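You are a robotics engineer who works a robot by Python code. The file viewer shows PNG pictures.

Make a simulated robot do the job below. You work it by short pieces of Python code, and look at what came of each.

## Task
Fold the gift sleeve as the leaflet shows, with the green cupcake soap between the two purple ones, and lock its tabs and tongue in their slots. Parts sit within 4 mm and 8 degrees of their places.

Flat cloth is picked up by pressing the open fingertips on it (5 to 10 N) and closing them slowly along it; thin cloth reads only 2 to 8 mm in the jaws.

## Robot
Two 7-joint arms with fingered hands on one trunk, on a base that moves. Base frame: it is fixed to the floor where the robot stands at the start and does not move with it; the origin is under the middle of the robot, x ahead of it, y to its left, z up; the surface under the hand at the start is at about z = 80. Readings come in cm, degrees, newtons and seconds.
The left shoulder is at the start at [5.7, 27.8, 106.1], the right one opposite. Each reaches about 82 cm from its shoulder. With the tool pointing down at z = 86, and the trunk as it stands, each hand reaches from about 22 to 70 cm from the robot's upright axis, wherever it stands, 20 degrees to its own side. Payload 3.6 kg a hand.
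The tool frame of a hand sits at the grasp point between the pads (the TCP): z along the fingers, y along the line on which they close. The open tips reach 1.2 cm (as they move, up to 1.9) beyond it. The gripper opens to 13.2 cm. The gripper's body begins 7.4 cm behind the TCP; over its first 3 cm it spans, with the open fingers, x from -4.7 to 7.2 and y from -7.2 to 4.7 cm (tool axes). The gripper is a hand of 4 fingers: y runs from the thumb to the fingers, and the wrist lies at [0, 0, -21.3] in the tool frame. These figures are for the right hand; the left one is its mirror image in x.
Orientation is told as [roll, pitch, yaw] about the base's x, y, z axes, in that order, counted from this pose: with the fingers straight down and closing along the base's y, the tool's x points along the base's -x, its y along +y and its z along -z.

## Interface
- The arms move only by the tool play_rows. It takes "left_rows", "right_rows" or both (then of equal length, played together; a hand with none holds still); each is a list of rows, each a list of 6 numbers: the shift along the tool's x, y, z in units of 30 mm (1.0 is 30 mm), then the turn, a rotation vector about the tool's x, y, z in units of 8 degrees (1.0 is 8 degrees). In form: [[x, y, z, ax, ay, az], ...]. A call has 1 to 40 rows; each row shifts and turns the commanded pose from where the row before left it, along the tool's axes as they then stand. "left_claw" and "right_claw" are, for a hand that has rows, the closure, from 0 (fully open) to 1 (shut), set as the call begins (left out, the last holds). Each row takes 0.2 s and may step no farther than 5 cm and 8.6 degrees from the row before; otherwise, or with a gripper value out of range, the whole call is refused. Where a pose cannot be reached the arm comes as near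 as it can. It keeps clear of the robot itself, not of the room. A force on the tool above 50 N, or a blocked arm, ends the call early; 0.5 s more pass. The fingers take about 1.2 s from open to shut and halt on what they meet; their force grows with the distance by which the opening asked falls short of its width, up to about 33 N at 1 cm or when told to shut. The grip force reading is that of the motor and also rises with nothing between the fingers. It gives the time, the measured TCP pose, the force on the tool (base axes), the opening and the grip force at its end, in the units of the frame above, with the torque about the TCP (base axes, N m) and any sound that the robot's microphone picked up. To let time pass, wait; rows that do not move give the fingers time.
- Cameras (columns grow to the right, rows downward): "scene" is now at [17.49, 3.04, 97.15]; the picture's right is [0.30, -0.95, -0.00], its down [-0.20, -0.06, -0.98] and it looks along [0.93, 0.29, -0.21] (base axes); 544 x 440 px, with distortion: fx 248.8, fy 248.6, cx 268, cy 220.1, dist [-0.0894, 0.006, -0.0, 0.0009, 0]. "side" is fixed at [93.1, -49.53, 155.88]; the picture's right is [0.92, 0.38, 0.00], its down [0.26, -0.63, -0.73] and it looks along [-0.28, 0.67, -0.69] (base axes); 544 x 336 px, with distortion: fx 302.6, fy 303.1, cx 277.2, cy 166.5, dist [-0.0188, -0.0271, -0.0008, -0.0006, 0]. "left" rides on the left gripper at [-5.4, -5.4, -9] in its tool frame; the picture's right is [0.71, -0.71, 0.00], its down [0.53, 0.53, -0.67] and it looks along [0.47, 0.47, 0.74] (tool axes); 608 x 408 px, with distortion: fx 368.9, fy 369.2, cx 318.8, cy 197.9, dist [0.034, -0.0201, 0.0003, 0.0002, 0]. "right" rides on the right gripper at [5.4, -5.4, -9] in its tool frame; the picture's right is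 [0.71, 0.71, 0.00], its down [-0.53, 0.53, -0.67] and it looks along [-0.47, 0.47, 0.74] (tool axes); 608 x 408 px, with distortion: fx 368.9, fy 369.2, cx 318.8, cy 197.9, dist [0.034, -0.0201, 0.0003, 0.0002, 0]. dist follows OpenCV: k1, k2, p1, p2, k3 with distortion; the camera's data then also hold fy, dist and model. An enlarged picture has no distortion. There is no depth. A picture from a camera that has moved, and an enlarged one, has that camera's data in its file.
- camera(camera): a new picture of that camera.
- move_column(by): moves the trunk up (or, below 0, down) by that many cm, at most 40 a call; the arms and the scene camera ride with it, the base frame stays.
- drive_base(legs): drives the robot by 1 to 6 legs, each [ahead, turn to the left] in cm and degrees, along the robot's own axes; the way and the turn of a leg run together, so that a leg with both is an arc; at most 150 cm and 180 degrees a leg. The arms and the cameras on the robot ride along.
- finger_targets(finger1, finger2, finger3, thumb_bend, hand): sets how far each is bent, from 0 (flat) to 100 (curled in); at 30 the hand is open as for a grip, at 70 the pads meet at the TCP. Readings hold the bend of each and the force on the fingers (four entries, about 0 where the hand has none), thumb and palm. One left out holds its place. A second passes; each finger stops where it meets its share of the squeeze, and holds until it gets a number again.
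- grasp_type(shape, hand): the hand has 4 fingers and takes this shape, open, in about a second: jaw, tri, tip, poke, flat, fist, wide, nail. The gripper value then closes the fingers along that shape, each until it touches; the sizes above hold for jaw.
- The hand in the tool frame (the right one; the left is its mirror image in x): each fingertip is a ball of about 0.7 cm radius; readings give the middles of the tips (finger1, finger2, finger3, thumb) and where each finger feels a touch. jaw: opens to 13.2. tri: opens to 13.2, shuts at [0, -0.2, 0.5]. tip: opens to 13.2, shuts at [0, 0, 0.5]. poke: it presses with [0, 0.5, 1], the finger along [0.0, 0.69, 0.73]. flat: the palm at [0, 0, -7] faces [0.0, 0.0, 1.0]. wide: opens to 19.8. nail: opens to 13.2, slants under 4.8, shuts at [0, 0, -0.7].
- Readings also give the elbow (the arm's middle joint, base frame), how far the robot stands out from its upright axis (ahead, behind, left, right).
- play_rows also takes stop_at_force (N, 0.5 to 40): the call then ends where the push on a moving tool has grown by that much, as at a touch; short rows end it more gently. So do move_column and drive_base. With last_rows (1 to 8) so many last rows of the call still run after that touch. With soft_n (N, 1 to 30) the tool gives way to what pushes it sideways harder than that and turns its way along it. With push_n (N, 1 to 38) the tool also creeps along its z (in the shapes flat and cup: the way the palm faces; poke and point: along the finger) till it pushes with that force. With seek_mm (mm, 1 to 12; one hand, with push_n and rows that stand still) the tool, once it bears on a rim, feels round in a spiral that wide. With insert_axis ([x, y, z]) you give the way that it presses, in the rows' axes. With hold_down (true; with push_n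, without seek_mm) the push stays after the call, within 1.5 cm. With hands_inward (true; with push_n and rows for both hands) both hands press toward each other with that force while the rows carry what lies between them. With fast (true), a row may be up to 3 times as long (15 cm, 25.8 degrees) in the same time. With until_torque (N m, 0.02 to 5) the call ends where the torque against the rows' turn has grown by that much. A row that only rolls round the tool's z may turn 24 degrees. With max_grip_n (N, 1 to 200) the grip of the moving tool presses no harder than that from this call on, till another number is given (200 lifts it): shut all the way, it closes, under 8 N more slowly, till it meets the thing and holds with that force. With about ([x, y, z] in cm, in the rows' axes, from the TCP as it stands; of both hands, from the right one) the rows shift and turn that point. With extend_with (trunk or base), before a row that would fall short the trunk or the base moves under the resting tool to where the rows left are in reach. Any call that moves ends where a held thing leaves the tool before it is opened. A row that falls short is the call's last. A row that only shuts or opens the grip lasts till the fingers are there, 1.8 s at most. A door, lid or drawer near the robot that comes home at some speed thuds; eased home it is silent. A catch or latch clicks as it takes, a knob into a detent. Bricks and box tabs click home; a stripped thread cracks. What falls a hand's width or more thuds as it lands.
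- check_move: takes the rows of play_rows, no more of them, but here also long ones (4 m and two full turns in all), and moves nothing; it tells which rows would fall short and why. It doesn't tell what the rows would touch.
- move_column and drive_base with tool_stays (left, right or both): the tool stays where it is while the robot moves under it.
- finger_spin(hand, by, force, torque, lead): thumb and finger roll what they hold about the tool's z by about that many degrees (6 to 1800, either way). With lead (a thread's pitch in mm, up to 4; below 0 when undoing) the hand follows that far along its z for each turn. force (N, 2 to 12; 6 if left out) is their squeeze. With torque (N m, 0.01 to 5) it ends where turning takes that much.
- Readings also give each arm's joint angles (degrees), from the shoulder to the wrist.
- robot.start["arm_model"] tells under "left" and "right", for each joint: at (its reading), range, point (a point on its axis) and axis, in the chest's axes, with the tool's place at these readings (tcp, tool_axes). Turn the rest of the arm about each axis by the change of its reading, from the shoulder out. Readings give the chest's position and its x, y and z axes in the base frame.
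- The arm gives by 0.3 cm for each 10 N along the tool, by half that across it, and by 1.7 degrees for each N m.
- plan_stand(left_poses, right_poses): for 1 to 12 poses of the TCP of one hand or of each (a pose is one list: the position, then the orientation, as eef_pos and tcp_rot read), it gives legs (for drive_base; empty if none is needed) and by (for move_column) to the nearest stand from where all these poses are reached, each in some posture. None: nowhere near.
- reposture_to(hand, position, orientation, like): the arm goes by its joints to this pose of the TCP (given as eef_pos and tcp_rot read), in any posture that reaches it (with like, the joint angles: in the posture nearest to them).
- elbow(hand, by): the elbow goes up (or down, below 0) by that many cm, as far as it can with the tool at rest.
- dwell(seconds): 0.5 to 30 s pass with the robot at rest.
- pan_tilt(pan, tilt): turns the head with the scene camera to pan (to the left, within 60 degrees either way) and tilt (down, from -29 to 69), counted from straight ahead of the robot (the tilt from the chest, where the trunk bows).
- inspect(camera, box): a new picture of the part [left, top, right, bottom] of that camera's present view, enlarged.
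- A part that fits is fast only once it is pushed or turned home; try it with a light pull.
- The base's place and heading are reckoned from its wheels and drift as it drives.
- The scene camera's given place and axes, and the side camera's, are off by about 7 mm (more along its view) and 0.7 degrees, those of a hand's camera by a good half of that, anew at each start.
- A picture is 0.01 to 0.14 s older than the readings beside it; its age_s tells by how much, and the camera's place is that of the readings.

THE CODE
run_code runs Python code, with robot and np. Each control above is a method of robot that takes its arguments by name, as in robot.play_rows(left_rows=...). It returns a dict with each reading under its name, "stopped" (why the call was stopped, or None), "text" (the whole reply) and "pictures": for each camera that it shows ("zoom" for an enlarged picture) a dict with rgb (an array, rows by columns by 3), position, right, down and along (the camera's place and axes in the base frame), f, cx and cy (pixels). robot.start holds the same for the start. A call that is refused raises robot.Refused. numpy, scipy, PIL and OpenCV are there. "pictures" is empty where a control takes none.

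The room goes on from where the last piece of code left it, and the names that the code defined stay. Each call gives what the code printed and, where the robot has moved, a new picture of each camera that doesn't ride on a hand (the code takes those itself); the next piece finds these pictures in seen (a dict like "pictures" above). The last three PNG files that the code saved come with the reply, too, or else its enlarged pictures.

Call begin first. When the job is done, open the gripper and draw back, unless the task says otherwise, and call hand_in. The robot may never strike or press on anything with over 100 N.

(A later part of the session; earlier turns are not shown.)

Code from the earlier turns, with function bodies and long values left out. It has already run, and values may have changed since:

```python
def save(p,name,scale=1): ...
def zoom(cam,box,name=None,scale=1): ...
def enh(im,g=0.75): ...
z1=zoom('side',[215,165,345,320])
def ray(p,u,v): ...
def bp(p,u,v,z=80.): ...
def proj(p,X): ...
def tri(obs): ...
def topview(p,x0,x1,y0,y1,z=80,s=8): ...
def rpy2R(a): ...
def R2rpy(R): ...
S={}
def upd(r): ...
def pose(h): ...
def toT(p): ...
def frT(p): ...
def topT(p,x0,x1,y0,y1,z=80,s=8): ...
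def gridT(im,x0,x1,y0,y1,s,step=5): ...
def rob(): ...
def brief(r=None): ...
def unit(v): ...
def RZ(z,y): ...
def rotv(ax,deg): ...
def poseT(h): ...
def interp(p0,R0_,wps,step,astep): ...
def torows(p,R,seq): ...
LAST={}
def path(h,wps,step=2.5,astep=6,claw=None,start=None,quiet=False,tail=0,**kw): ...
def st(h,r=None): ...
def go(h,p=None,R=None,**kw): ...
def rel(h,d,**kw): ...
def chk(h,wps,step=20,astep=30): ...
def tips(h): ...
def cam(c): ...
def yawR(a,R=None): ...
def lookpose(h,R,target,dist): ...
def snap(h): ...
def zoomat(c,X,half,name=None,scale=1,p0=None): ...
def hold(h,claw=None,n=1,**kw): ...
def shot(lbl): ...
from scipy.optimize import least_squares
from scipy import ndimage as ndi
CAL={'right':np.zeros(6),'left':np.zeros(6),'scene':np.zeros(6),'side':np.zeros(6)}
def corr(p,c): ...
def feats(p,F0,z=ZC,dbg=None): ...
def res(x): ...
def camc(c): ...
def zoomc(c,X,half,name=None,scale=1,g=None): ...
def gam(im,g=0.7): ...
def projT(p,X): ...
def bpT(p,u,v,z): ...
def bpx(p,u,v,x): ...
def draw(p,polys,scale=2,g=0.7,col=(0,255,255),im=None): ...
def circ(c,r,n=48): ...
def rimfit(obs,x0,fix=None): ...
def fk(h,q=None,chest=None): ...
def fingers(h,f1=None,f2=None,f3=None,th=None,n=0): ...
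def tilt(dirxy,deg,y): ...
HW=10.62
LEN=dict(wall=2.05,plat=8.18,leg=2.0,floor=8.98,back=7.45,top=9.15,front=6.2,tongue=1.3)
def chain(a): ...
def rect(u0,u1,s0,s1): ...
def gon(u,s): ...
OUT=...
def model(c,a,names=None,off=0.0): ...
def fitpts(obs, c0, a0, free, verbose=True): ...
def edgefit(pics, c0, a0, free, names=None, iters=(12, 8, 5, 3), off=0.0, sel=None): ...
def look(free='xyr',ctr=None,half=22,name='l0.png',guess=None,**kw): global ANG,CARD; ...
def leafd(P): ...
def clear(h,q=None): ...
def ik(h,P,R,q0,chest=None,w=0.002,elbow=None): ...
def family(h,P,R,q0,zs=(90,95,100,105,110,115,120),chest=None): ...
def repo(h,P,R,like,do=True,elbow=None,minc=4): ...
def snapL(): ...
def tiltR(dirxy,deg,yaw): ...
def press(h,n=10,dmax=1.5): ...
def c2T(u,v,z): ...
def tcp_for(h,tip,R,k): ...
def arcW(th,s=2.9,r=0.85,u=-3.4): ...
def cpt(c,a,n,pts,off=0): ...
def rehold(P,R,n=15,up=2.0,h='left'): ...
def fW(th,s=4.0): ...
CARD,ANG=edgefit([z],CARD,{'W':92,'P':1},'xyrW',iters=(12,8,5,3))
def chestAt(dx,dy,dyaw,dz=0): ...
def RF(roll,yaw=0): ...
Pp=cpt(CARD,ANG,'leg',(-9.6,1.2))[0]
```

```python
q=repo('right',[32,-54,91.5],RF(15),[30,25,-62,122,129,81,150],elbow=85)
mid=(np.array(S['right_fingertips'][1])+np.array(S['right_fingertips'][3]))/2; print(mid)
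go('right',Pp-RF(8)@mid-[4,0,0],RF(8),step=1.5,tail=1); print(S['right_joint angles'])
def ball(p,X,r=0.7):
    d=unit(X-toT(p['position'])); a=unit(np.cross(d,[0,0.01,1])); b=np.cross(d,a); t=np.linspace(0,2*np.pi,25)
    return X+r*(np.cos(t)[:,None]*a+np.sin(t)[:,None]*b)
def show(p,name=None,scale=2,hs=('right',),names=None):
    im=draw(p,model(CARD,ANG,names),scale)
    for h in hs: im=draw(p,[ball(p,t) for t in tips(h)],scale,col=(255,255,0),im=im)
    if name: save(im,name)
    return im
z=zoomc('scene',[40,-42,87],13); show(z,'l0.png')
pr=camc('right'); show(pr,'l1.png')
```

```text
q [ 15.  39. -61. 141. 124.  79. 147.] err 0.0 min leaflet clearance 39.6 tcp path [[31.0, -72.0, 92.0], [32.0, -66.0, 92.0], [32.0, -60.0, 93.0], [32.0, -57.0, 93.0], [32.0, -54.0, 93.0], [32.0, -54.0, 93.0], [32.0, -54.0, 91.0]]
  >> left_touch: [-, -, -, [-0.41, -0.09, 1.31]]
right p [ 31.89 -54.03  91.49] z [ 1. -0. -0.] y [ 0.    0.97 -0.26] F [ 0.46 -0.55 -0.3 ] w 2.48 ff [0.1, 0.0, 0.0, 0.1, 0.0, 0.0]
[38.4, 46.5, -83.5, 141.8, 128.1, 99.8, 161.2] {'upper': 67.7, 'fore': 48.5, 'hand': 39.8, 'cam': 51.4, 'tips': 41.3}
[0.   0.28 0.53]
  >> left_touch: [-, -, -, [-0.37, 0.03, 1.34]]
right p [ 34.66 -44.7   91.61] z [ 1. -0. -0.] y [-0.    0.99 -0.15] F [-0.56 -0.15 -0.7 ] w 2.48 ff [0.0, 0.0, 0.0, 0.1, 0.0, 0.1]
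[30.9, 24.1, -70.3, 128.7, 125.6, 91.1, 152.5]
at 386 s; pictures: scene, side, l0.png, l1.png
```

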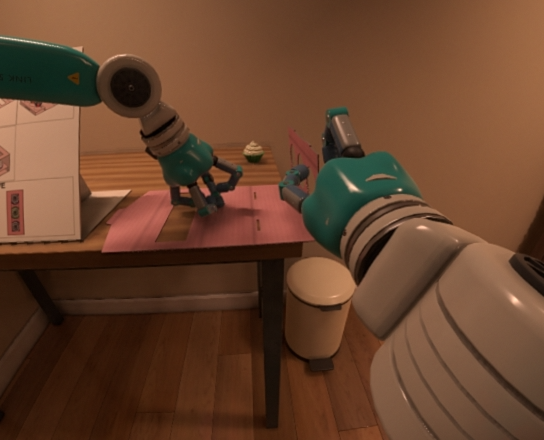

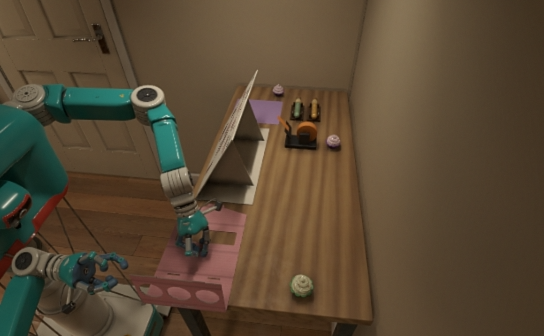

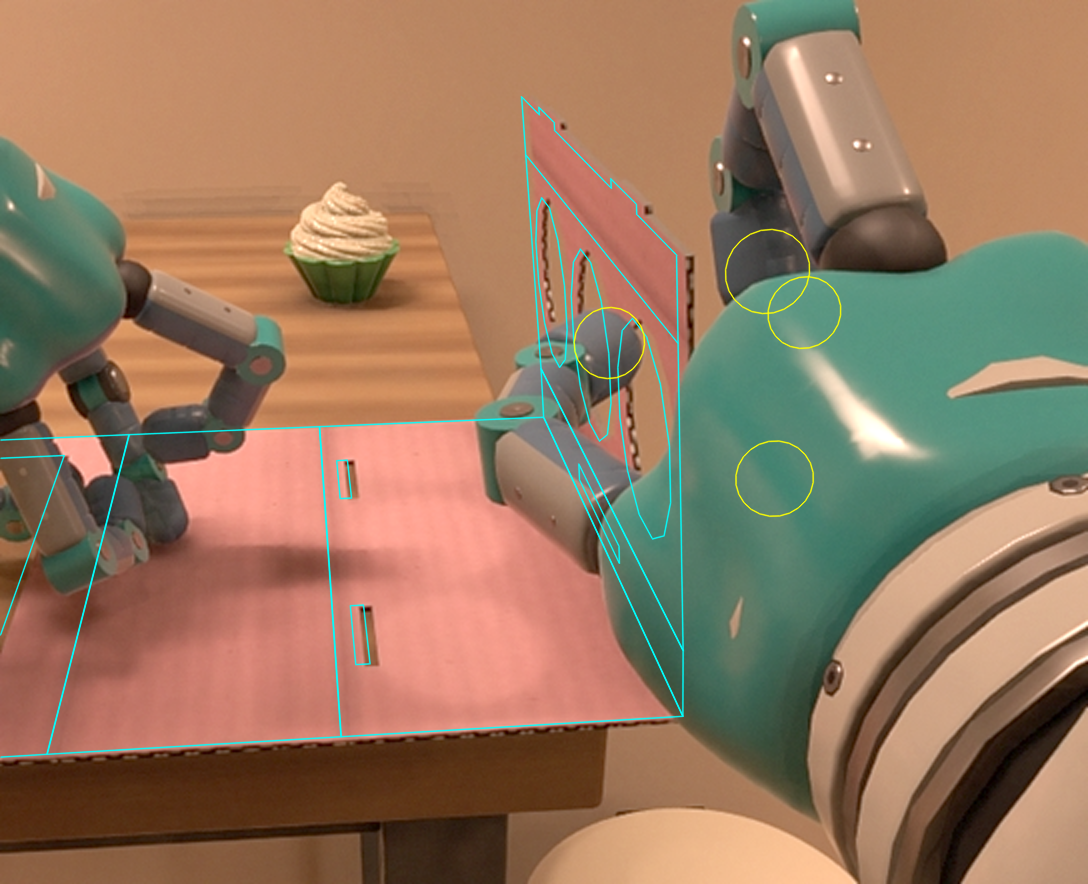

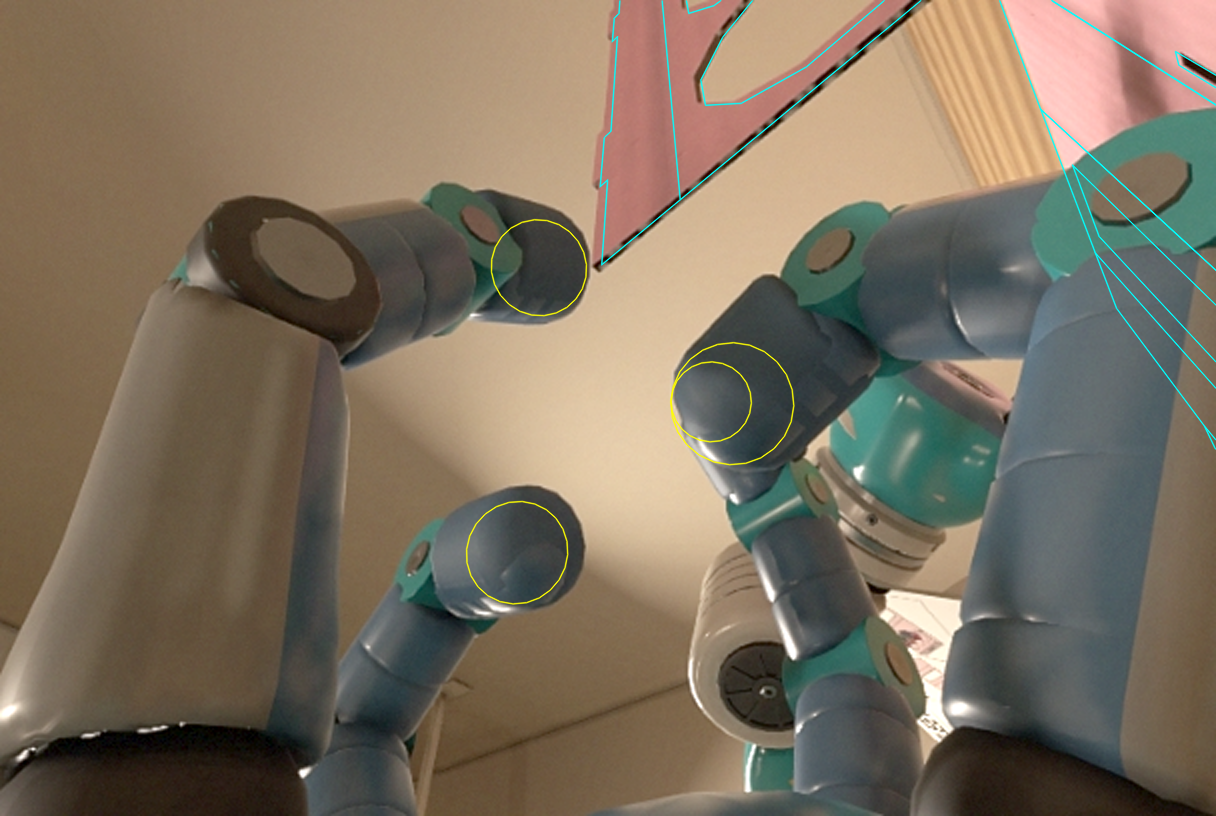

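```python
CARD,ANG=edgefit([z,pr],CARD,ANG,'xyrW',iters=(8,5,3))
Pp=cpt(CARD,ANG,'leg',(-9.55,1.2))[0]; print(Pp)
go('right',Pp-RF(8)@mid,RF(8),step=0.8,tail=2)
go('right',Pp-RF(8)@mid,RF(8),step=0.8,tail=2)
fingers('right',None,68,None,69,n=2)
fingers('right',None,85,None,85,n=3); st('right',LAST['r'])
z=zoomc('scene',[40,-42,87],13); show(z,'l0.png')
pr=camc('right'); show(pr,'l1.png')
```

```text
fit [ 48.52 -45.99  -0.16] {'W': 95.2, 'P': 1.0} n 385 med 0.74
[ 38.97 -44.76  91.47]
  >> left_touch: [-, -, -, [-0.38, 0.04, 1.39]]
right p [ 38.39 -45.12  91.38] z [ 1. -0.  0.] y [ 0.    0.99 -0.14] F [-0.27  0.5   0.2 ] w 2.48 ff [0.0, 0.0, 0.1, 0.0, 0.1, 0.1]
  >> left_touch: [-, -, -, [-0.36, 0.01, 1.34]]
right p [ 38.5  -45.1   91.62] z [ 1. -0.  0.] y [ 0.    0.99 -0.14] F [-0.27 -0.55  0.3 ] w 2.48 ff [0.0, 0.0, 0.0, 0.0, 0.0, 0.0]
right bend [76.0, 68.0, 76.0, 70.0] tips [[1.93, 0.0, -2.72], [0.03, 1.05, 0.49], [-2.01, 0.04, -2.7], [0.01, -0.61, 0.27]] ff [0.1, 0.0, 0.1, 0.0, 0.2, 0.1]
right bend [76.0, 64.0, 76.0, 86.0] tips [[1.93, 0.0, -2.72], [0.01, 1.5, 0.61], [-2.01, 0.04, -2.7], [-0.02, 0.78, -0.04]] ff [0.0, 19.0, 0.0, 0.1, 19.2, 0.0]
  >> left_touch: [-, -, -, [-0.44, 0.0, 1.35]]
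  >> right_touch: [-, [0.06, 1.2, 0.55], -, [0.05, 0.95, -0.03]]
right p [ 38.49 -45.09  91.62] z [ 1.  0. -0.] y [-0.    0.99 -0.14] F [ 0.01 -0.32  0.7 ] w 1.87 ff [0.0, 19.0, 0.0, 0.1, 19.2, 0.0]
at 391 s; pictures: scene, side, l0.png, l1.png
```

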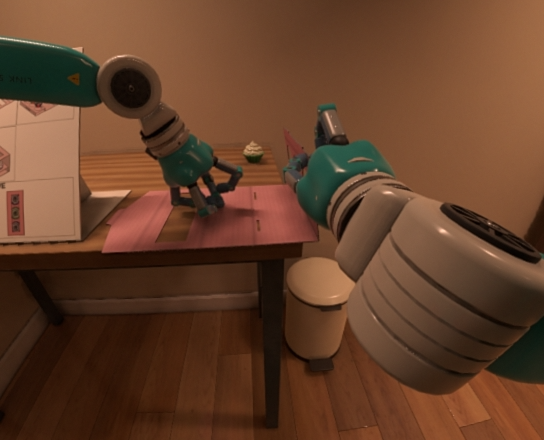

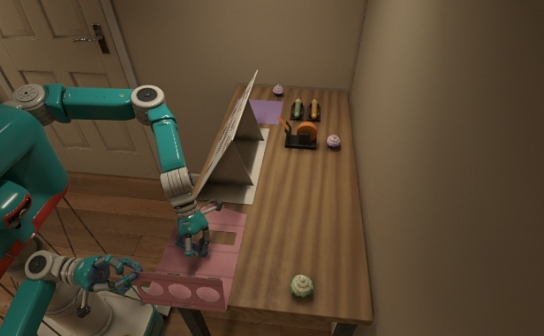

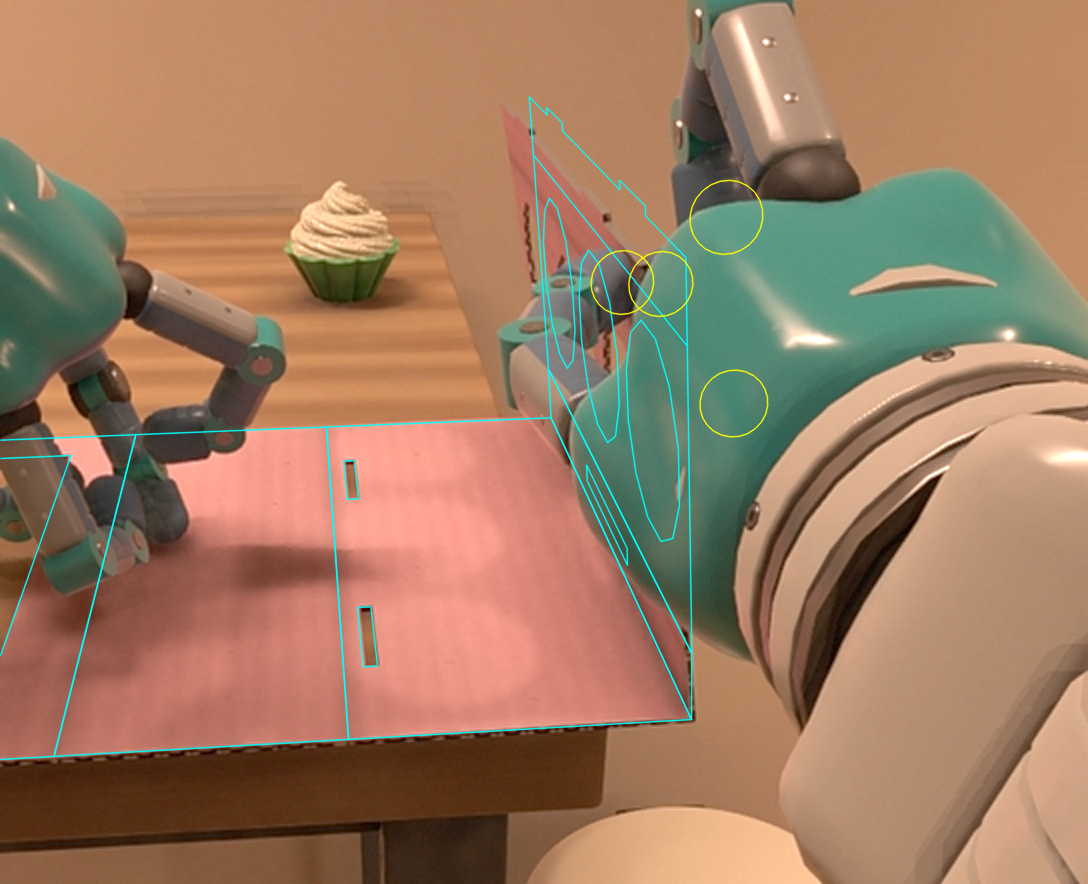

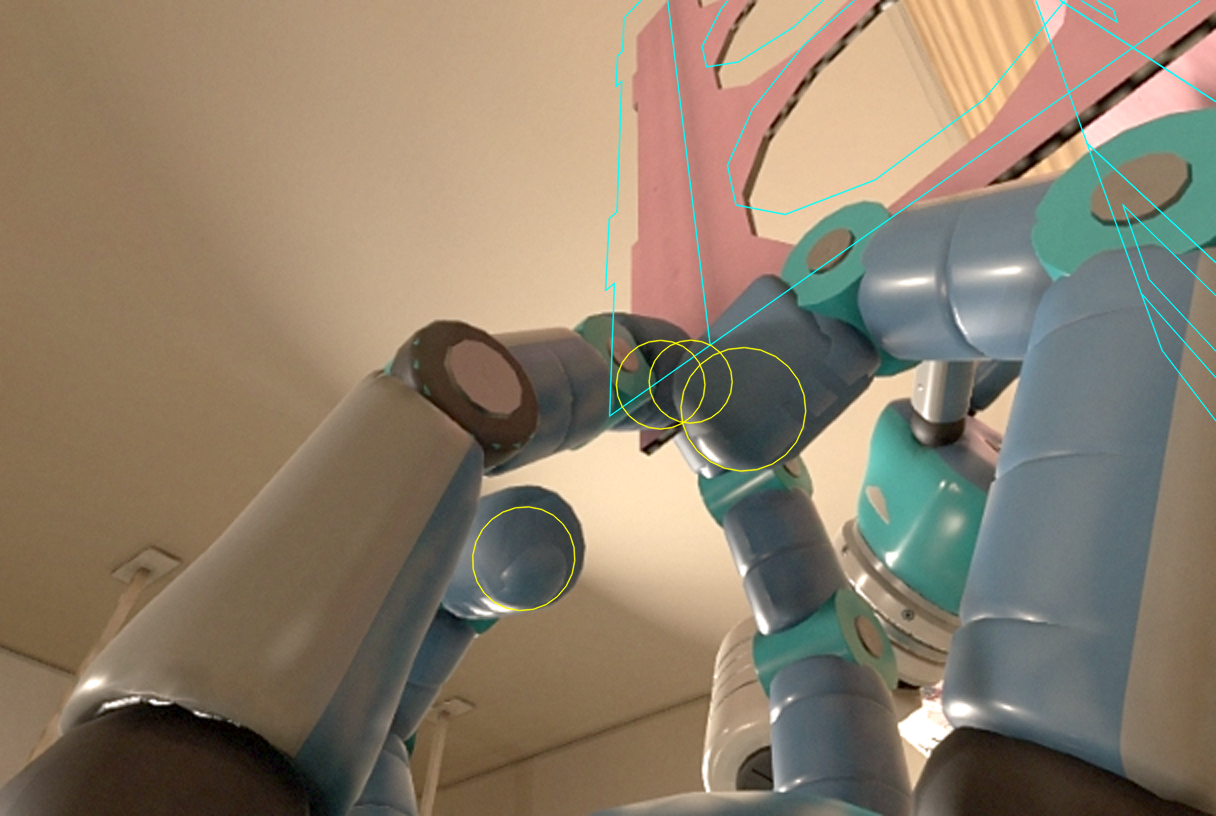

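```python
import re
def touch(h):
    t=S.get(h+'_touch'); return t
print(repr(S.get('right_touch')))
def measure(free='WPL',guess=None,ctr=[42,-42,86],half=12,iters=(20,12,8,5,3),names=('floor','wall','plat','leg'),cams=('scene','right'),hs=('right',)):
    global CARD,ANG
    if guess: ANG.update(guess)
    pics=[zoomc('scene',ctr,half) if c=='scene' else camc(c) for c in cams]
    CARD,ANG=edgefit(pics,CARD,ANG,free,names=names,iters=iters)
    for i,p in enumerate(pics): show(p,f'l{i}.png',hs=hs)
    return pics
pics=measure('xyrW',{'W':99})
def pinchpt(): 
    p,R=poseT('right'); t=np.array(S['right_fingertips']); return (t[1]+t[3])/2
def inpanel(X,n):
    o=cpt(CARD,ANG,n,(0,0))[0]; eu=cpt(CARD,ANG,n,(1,0))[0]-o; es=cpt(CARD,ANG,n,(0,1))[0]-o; en=cpt(CARD,ANG,n,(0,0),1)[0]-o
    return (np.atleast_2d(X)-o)@np.stack([eu,es,en],1)
print(inpanel(tips('right')[[1,3]],'leg'))
def rollnow(h='right'): y=poseT(h)[1][:,1]; return np.degrees(np.arctan2(-y[2],y[1]))%360
def legpose(W,P,L,slop,us,m):
    X=cpt(CARD,{'W':W,'P':P,'L':L},'leg',us)[0]; R=RF(W+P+L-90+slop,CARD[2]); return X-R@m,R
m=pinchpt(); us=inpanel(tips('right')[[1,3]],'leg').mean(0)[:2]; print(m,us,rollnow())
seq=[legpose(ANG['W'],1,L,L*0.5-2,us,m) for L in np.linspace(0,28,8)]
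r=path('right',seq,step=0.3,astep=4,tail=3); print(S['right_fingertips'],S['right_torque'])
pics=measure('WPL',{'L':25}); print(inpanel(tips('right')[[1,3]],'leg'),rollnow())
```

```text
[None, [0.06, 1.2, 0.55], None, [0.05, 0.95, -0.03]]
fit [ 48.57 -46.04   0.01] {'W': 100.2, 'P': 1.0} n 273 med 0.74
[[ -9.47   1.33   0.23]
 [-10.12   1.32  -0.49]]
[-0.01  1.14  0.28] [-9.8   1.33] 7.899939914500938
  >> left_touch: [-, -, -, [-0.36, -0.04, 1.15]]
  >> right_touch: [-, [0.02, 1.43, 0.71], -, [-0.04, 1.07, 0.0]]
right p [ 38.43 -43.95  92.01] z [1. 0. 0.] y [-0.    0.63 -0.78] F [1.31 2.32 2.3 ] w 1.87 ff [0.0, 21.4, 0.0, 0.0, 21.5, 0.1]
[[1.93, 0.0, -2.72], [-0.02, 1.75, 0.71], [-2.01, 0.04, -2.7], [-0.02, 0.78, -0.04]] [0.12, 0.11, 0.14]
fit [ 48.57 -46.04   0.01] {'W': 95.2, 'P': 11.0, 'L': -0.5} n 335 med 0.55
[[ -9.43   0.84   0.53]
 [-10.18   1.4   -0.27]] 50.999977205566594
at 395 s; pictures: scene, side, l0.png, l1.png
```

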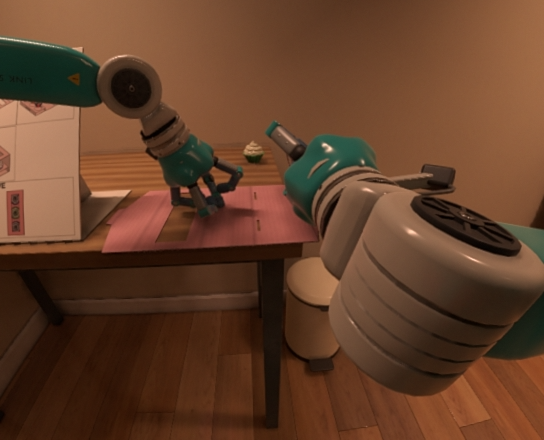

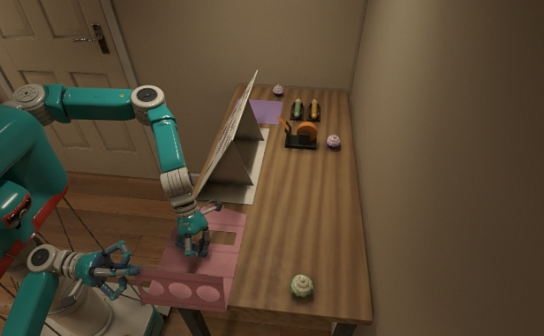

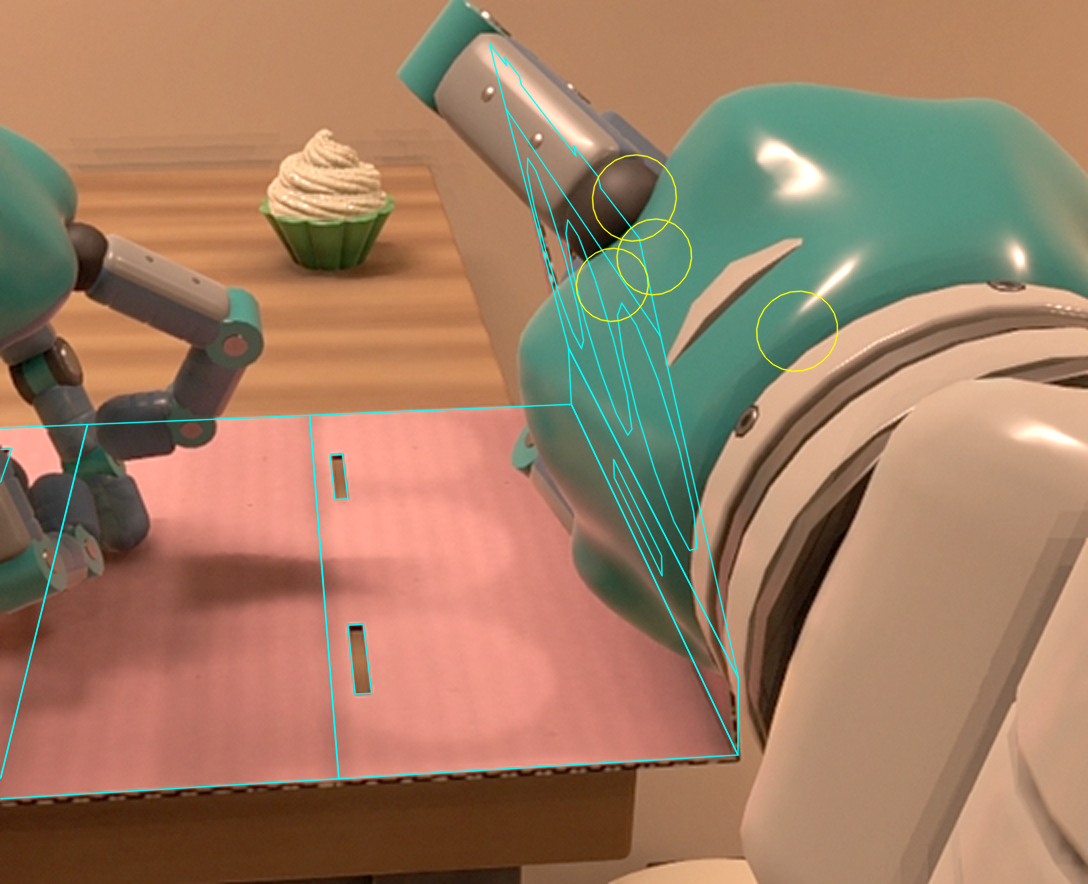

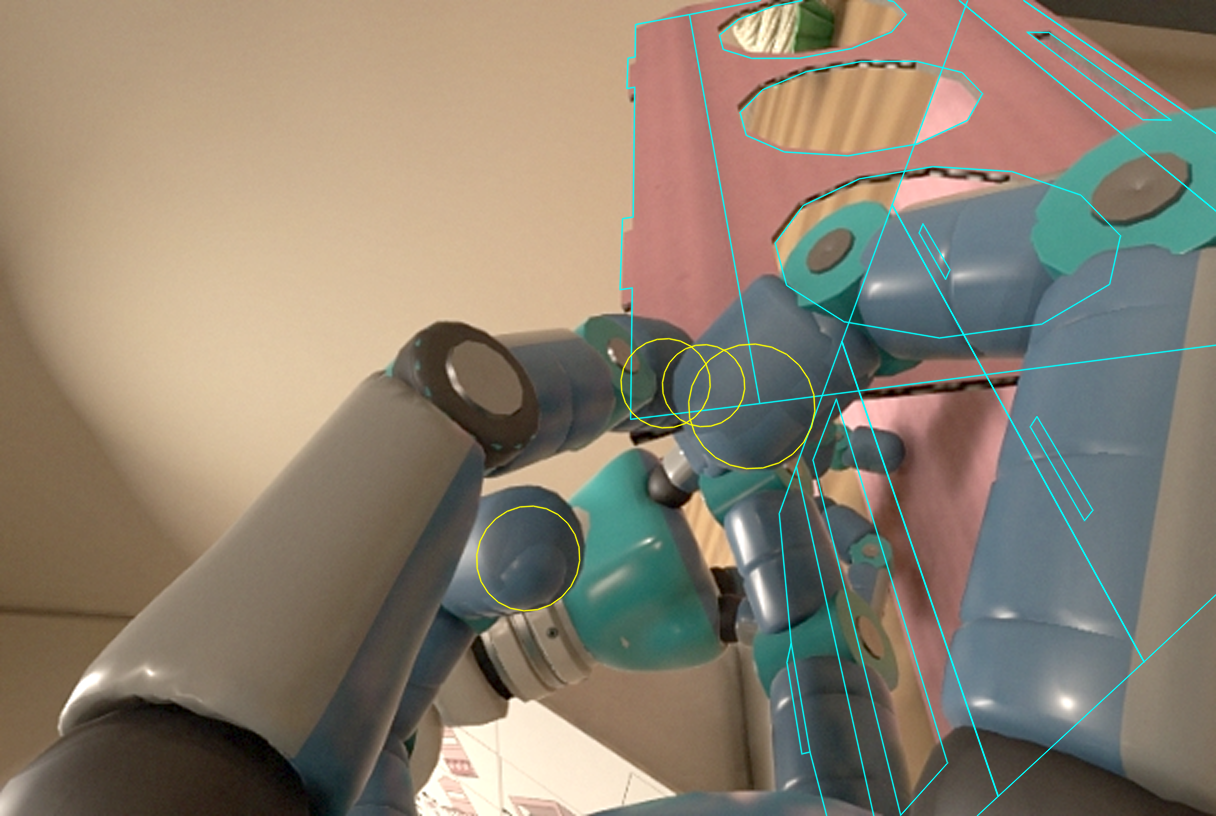

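```python
zs=zoomc('side',[48,-38,84],22)
def fitcam(pics,c,a,cam0,names=None,iters=(15,10,6,4),prior=(0.7,0.7)):
    samp=[]
    for n in names or OUT:
        for k,P in enumerate(OUT[n]):
            P=np.array(P,float)
            for A,B in zip(P[:-1],P[1:]):
                if k==0 and A[1]==B[1] and (A[1]==0 or (n not in('leg','tongue') and abs(A[1]-LEN[n])<1e-6)): continue
                m=max(1,int(np.linalg.norm(B-A)/0.5))
                for t in (np.arange(m)+.5)/m: samp.append((cpt(c,a,n,A+(B-A)*t)[0],cpt(c,a,n,A+(B-A)*t+unit(B-A)*.05)[0]))
    X=np.array([s[0] for s in samp]);X2=np.array([s[1] for s in samp]); x=np.array(cam0,float)
    for rad in iters:
        M=[]
        for p0 in pics:
            p=corr(p0,x); im=ndi.gaussian_filter(np.log(np.asarray(p['rgb']).astype(float)+8),(0.8,0.8,0)); H,W=im.shape[:2]
            uv=projT(p,X); t=projT(p,X2)-uv; nn=np.stack([-t[:,1],t[:,0]],1); nn/=np.linalg.norm(nn,axis=1)[:,None]+1e-9
            ks=np.arange(-rad-1,rad+1.01,0.25); G=uv[:,None,:]+nn[:,None,:]*ks[None,:,None]
            v=np.stack([ndi.map_coordinates(im[...,k],[G[...,1],G[...,0]],order=1,mode='nearest') for k in range(3)],-1)
            g=np.linalg.norm(v[:,8:]-v[:,:-8],axis=-1); kk=ks[4:-4]; j=(g*(1-0.3*np.abs(kk)/rad)).argmax(1)
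            ok=(g[np.arange(len(j)),j]>0.12)&(uv[:,0]>3)&(uv[:,0]<W-3)&(uv[:,1]>3)&(uv[:,1]<H-3)
            M.append((p0,uv+nn*kk[j][:,None],nn,ok))
        f=lambda x:np.concatenate([(((projT(corr(p0,x),X)-m)*nn).sum(1))[ok] for p0,m,nn,ok in M]+[x[:3]/prior[0],x[3:]/prior[1]])
        s=least_squares(f,x,loss='cauchy',f_scale=max(1,rad/5)); x=s.x
    print('cam',x,'med',np.median(np.abs(s.fun)).round(2)); return x
CAL['side']=fitcam([zs],CARD,ANG,np.zeros(6),names=['floor','back','top','front','tongue'])
zs=zoomc('side',[48,-42,86],15); show(zs,'l0.png',hs=())
pl=camc('left'); show(pl,'l1.png')
pr=camc('right')
c_,a_=edgefit([pr,zs],CARD,ANG,'xyrZWPL',names=('floor','wall','plat','leg'),iters=(12,8,5,3))
save(draw(pr,model(c_,a_)),'l2.png')
```

```text
cam [-2.43  2.78 -2.28  2.32  1.46 -0.04] med 0.3
code20:18: RuntimeWarning: invalid value encountered in cast
  else: cv2.polylines(im,[np.round(uv*16).astype(np.int32)],False,col,1,cv2.LINE_AA,4)
fit [ 48.52 -46.41  -0.65] {'W': 78.2, 'P': 33.1, 'L': -28.7, 'Z': 1.9} n 322 med 1.31
at 395 s; pictures: l0.png, l1.png, l2.png
```

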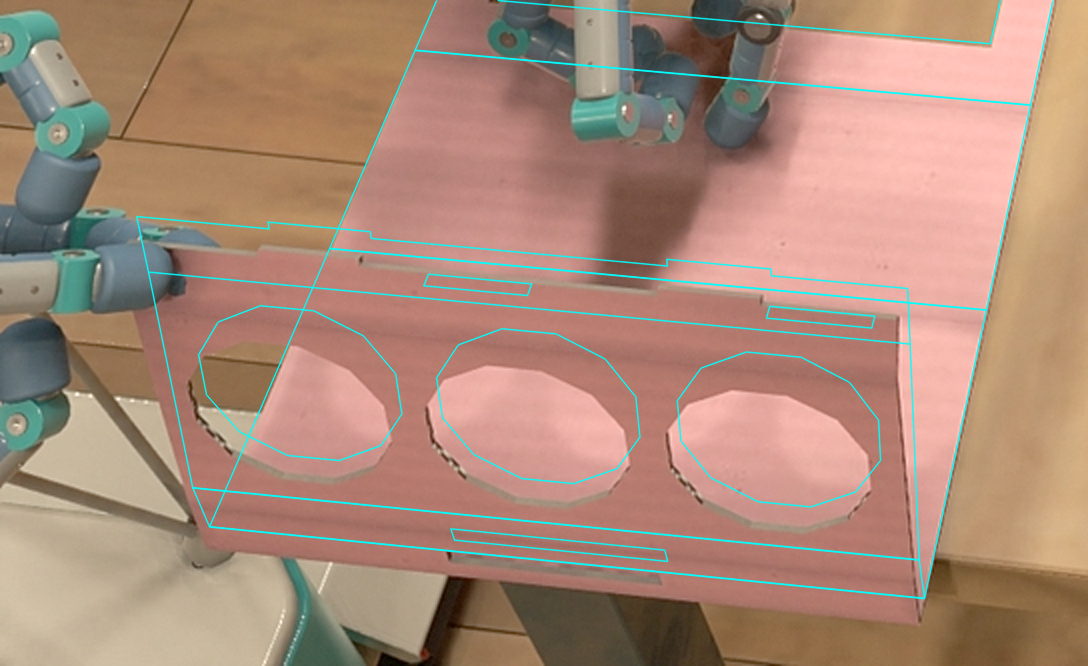

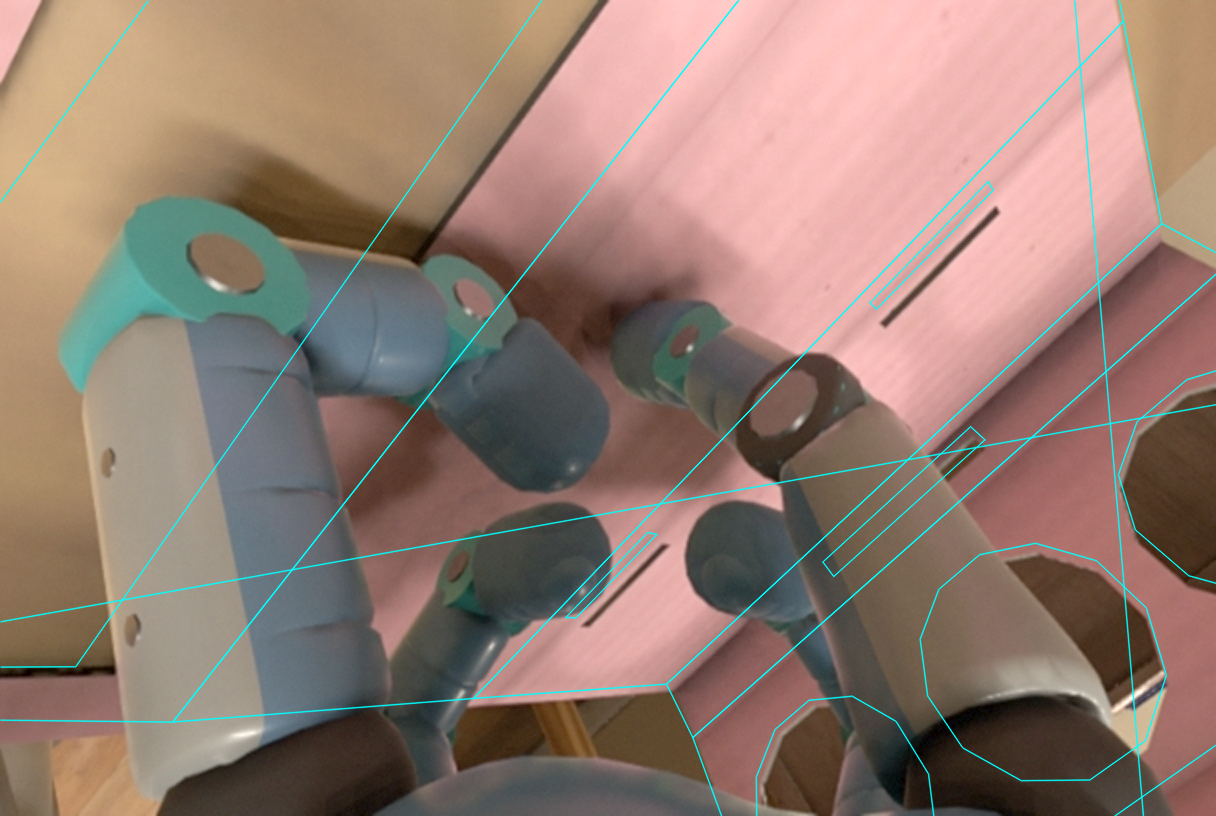

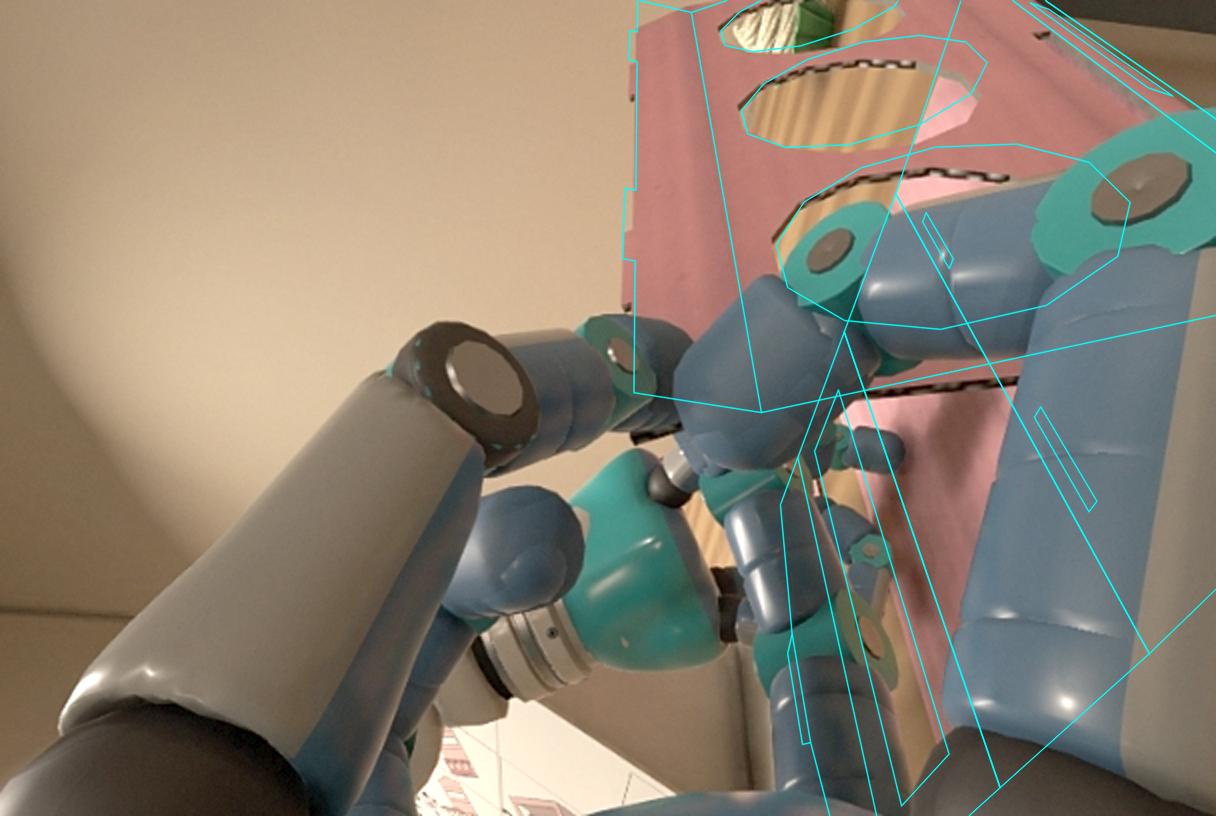

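```python
CAL['side']=fitcam([z1],[70.62,-31.33,-0.45],{},np.zeros(6),iters=(12,8,5,3))
zs=zoomc('side',[48,-42,86],15); 
obs=[(pr,'leg',(-HW,2),(633,438)),(pr,'leg',(HW,2),(637,25)),(pr,'leg',(-6.92,2.24),(623,307)),(pr,'wall',(3.15,1.22),(1033,35))]
c_,a_=fitpts(obs,CARD,{'W':95,'P':5,'L':15},'WPL')
c_,a_=edgefit([pr],c_,a_,'WPL',names=('wall','plat','leg'),iters=(5,3))
save(draw(pr,model(c_,a_)),'l0.png');save(draw(zs,model(c_,a_)),'l1.png')
```

```text
cam [-1.04 -0.82 -0.33 -0.08  0.45  0.07] med 0.02
[ 48.57 -46.04   0.01] {'W': 96.9, 'P': 7.4, 'L': 13.5} res [ 0.03 -0.15 -0.    0.19  0.02 -0.13 -0.19 -0.05]
fit [ 48.57 -46.04   0.01] {'W': 95.7, 'P': 9.7, 'L': 6.8} n 159 med 0.55
at 395 s; pictures: l0.png, l1.png
```

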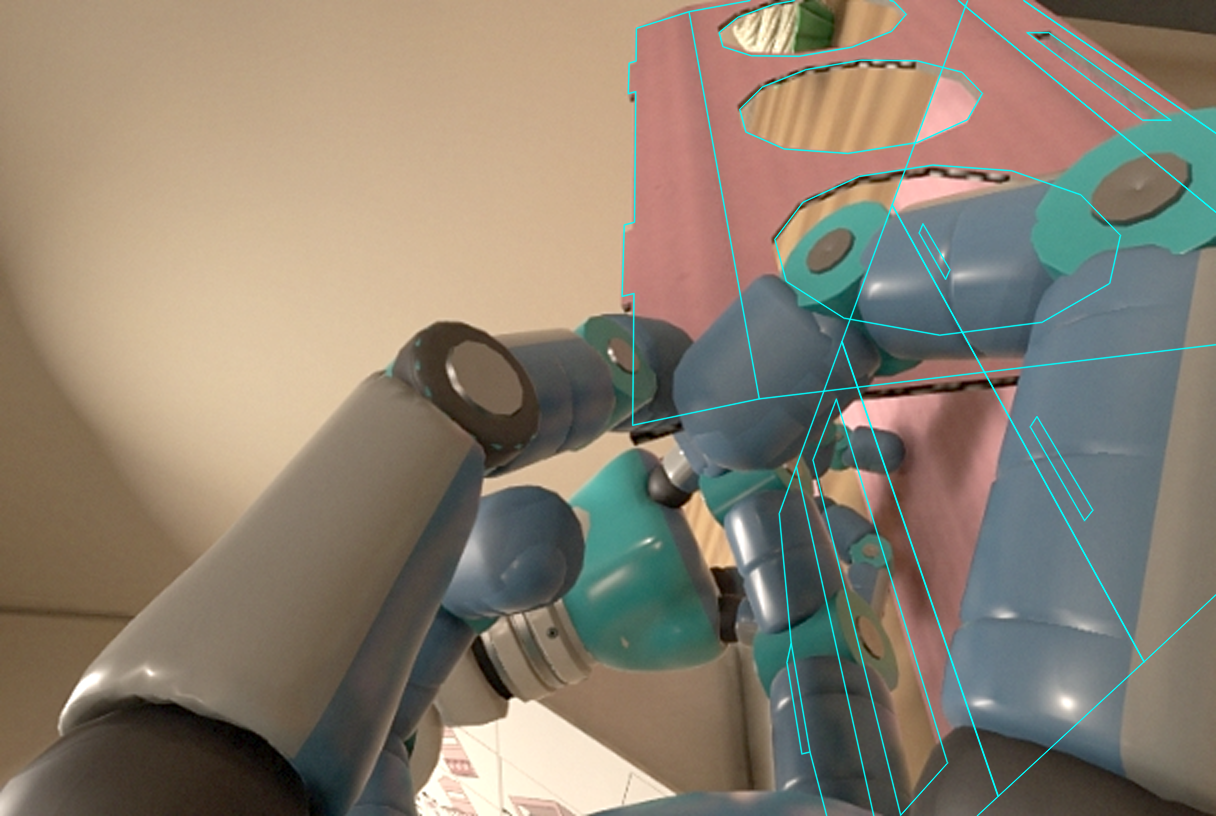

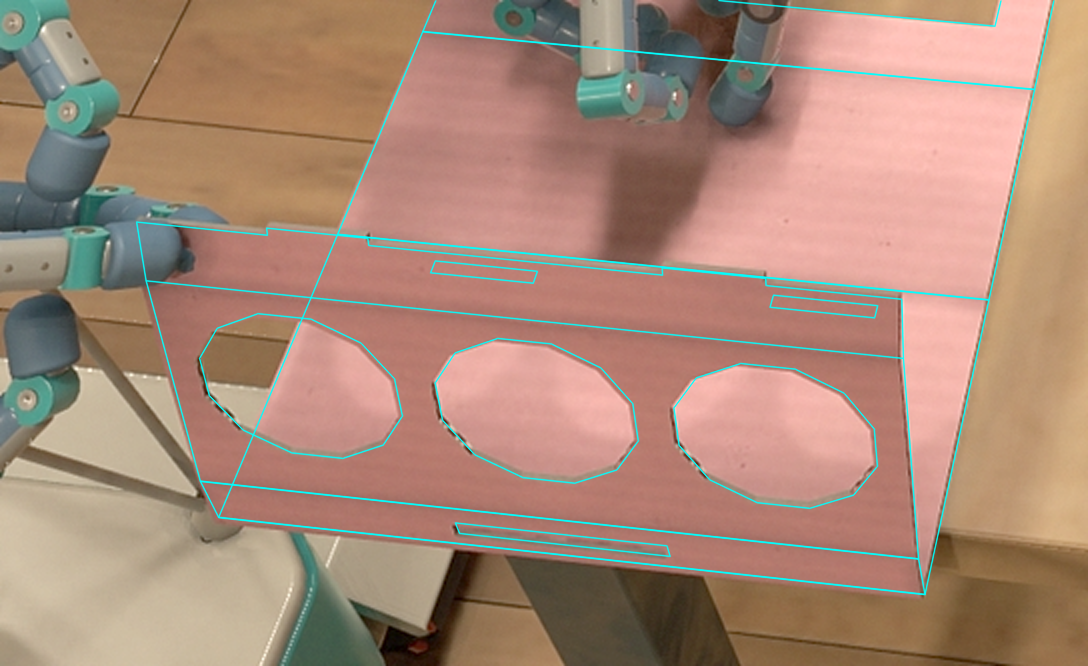

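```python
ANG={'W':96.,'P':8.,'L':11.}
def measure(free='WPL',guess=None,ctr=[46,-42,86],half=14,iters=(15,10,6,4,3),names=('wall','plat','leg'),cams=('side','right'),hs=('right',)):
    global CARD,ANG
    if guess: ANG.update(guess)
    pics=[zoomc(c,ctr,half) if c in('scene','side') else camc(c) for c in cams]
    CARD,ANG=edgefit(pics,CARD,ANG,free,names=names,iters=iters)
    for i,p in enumerate(pics): show(p,f'l{i}.png',hs=hs)
    return pics
def gripinfo():
    print('tips in leg',inpanel(tips('right')[[1,3]],'leg').round(2).tolist(),'roll',round(rollnow(),1),'slop',round(rollnow()-(ANG['W']+ANG['P']+ANG['L']+ANG.get('Z',0)-90),1),'F',toT(S['right_mean force']),'tq',toT(S['right_torque']),S['right_fingertips'][1],S['right_fingertips'][3])
gripinfo()
def legmove(a0,a1,n,us=None,**kw):
    m=pinchpt(); us=us if us is not None else inpanel(tips('right')[[1,3]],'leg').mean(0)[:2]
    seq=[legpose(*(np.array(a0,float)+(np.array(a1,float)-a0)*t),us,m) for t in np.linspace(0,1,n+1)[1:]]
    return path('right',seq,step=0.4,astep=4,tail=3,**kw)
legmove([96,8,11,26],[95,2,45,33],12)
pics=measure('WPL',{'W':95,'P':3,'L':42}); gripinfo()
```

```text
tips in leg [[-9.43, 0.96, 0.68], [-10.18, 1.39, -0.2]] roll 51.0 slop 26.0 F [0.22 1.57 3.21] tq [0.15 0.07 0.14] [-0.02, 1.75, 0.71] [-0.02, 0.78, -0.04]
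  >> left_touch: [-, -, -, [-0.41, 0.1, 1.33]]
  >> right_touch: [-, [0.15, 1.39, 0.72], -, [-0.12, 1.03, -0.04]]
right p [ 38.5  -44.08  92.2 ] z [ 1.  0. -0.] y [-0.    0.09 -1.  ] F [0.34 1.15 0.3 ] w 1.86 ff [0.1, 22.2, 0.1, 0.0, 22.0, 0.0]
fit [ 48.57 -46.04   0.01] {'W': 95.2, 'P': 1.6, 'L': 50.5} n 391 med 1.0
tips in leg [[-9.37, 0.94, 0.38], [-10.12, 1.39, -0.48]] roll 84.8 slop 27.6 F [0.8  1.49 0.87] tq [0.12 0.16 0.09] [-0.02, 1.75, 0.71] [-0.02, 0.78, -0.04]
at 398 s; pictures: scene, side, l0.png, l1.png
```

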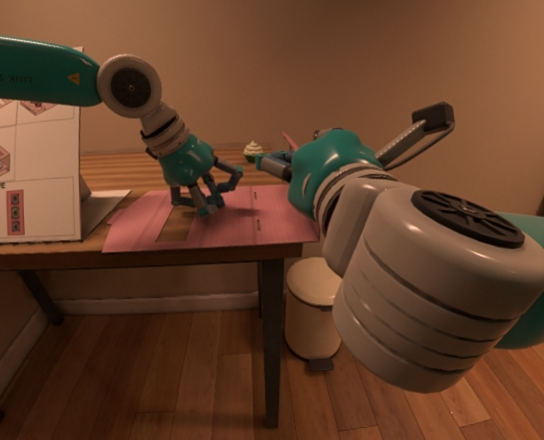

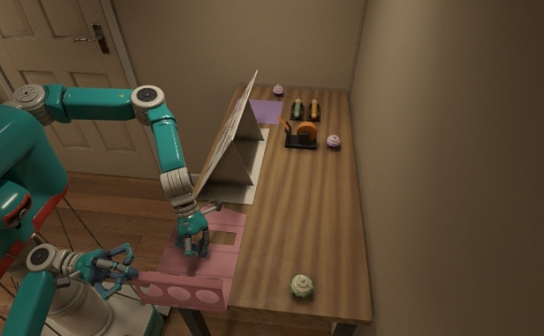

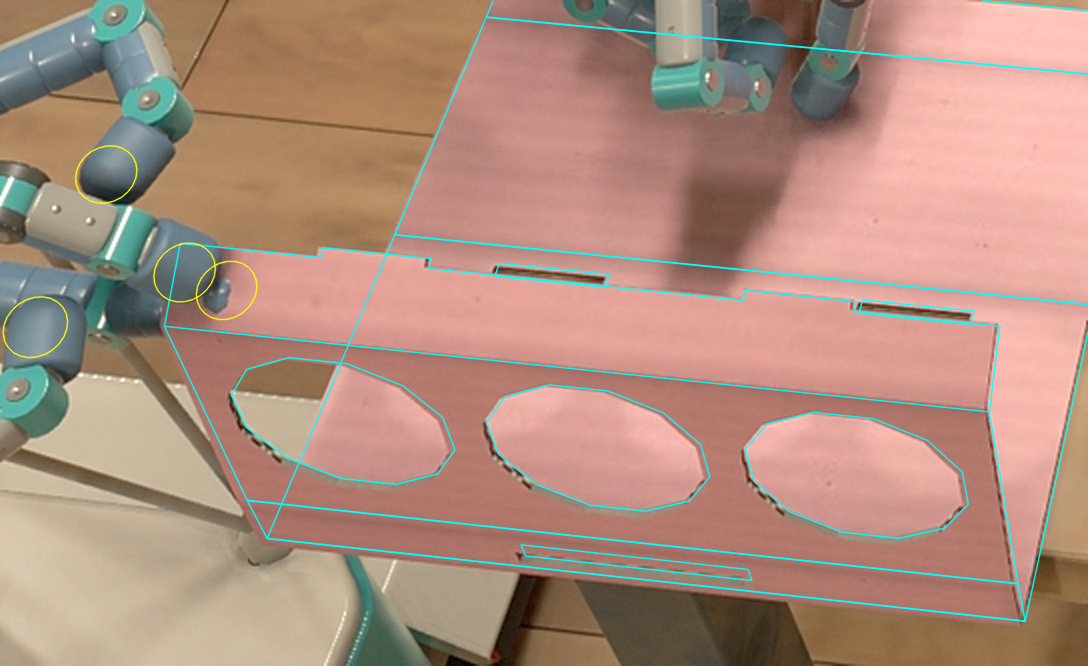

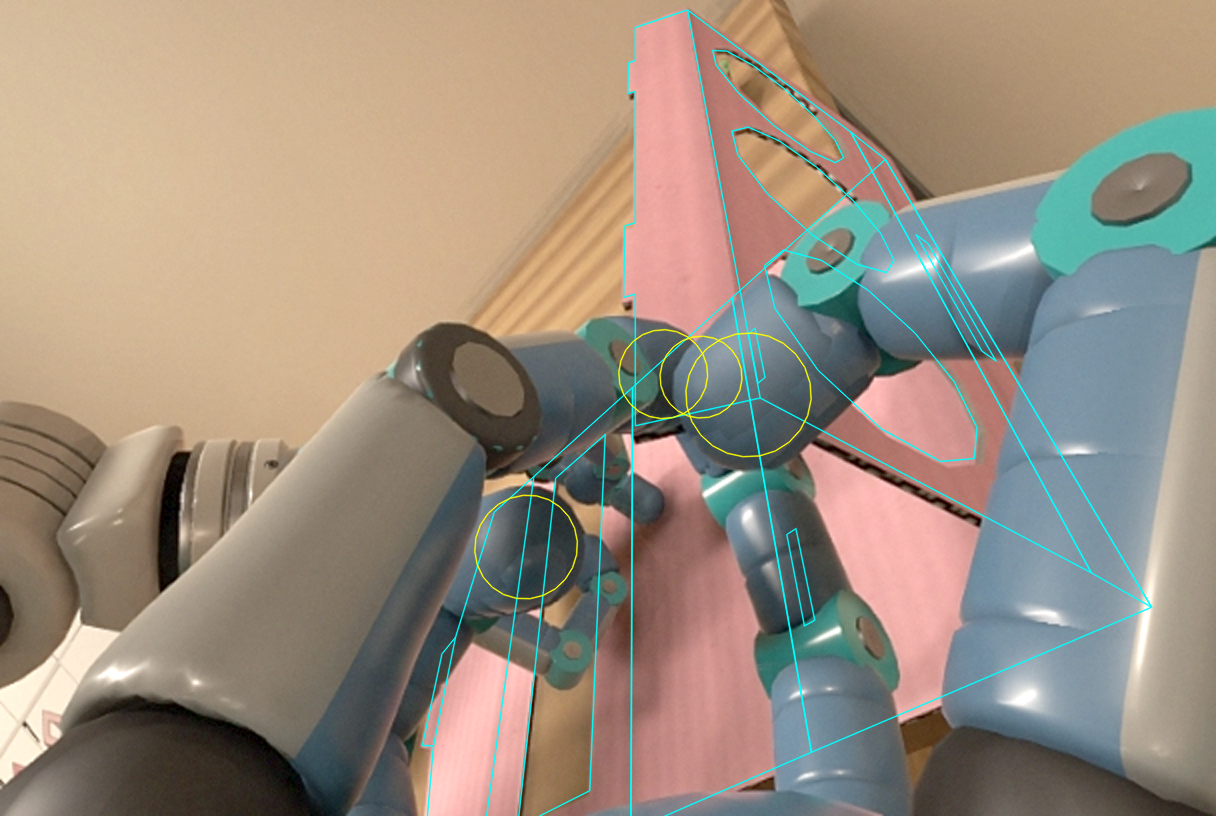

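```python
legmove([95,1.5,50.5,27.6],[95,2,90,22],12)
pics=measure('WPL',{'L':86}); gripinfo()
```

```text
>> left_touch: [-, -, -, [-0.43, 0.02, 1.32]]
  >> right_touch: [-, [0.22, 0.57, 0.41], -, [-0.18, 0.1, 0.11]]
right p [ 38.52 -43.06  91.17] z [ 1.   -0.01  0.  ] y [-0.   -0.48 -0.87] F [0.91 3.8  0.1 ] w 1.81 ff [0.1, 26.5, 0.1, 0.0, 13.9, 0.0]
fit [ 48.57 -46.04   0.01] {'W': 96.1, 'P': 4.0, 'L': 59.1} n 351 med 1.28
tips in leg [[-9.51, 0.86, 0.09], [-10.0, 1.78, -0.57]] roll 119.0 slop 49.7 F [ 1.23  2.89 -0.2 ] tq [ 0.29  0.07 -0.12] [0.05, 0.9, 0.55] [-0.03, -0.23, 0.05]
at 401 s; pictures: scene, side, l0.png, l1.png
```

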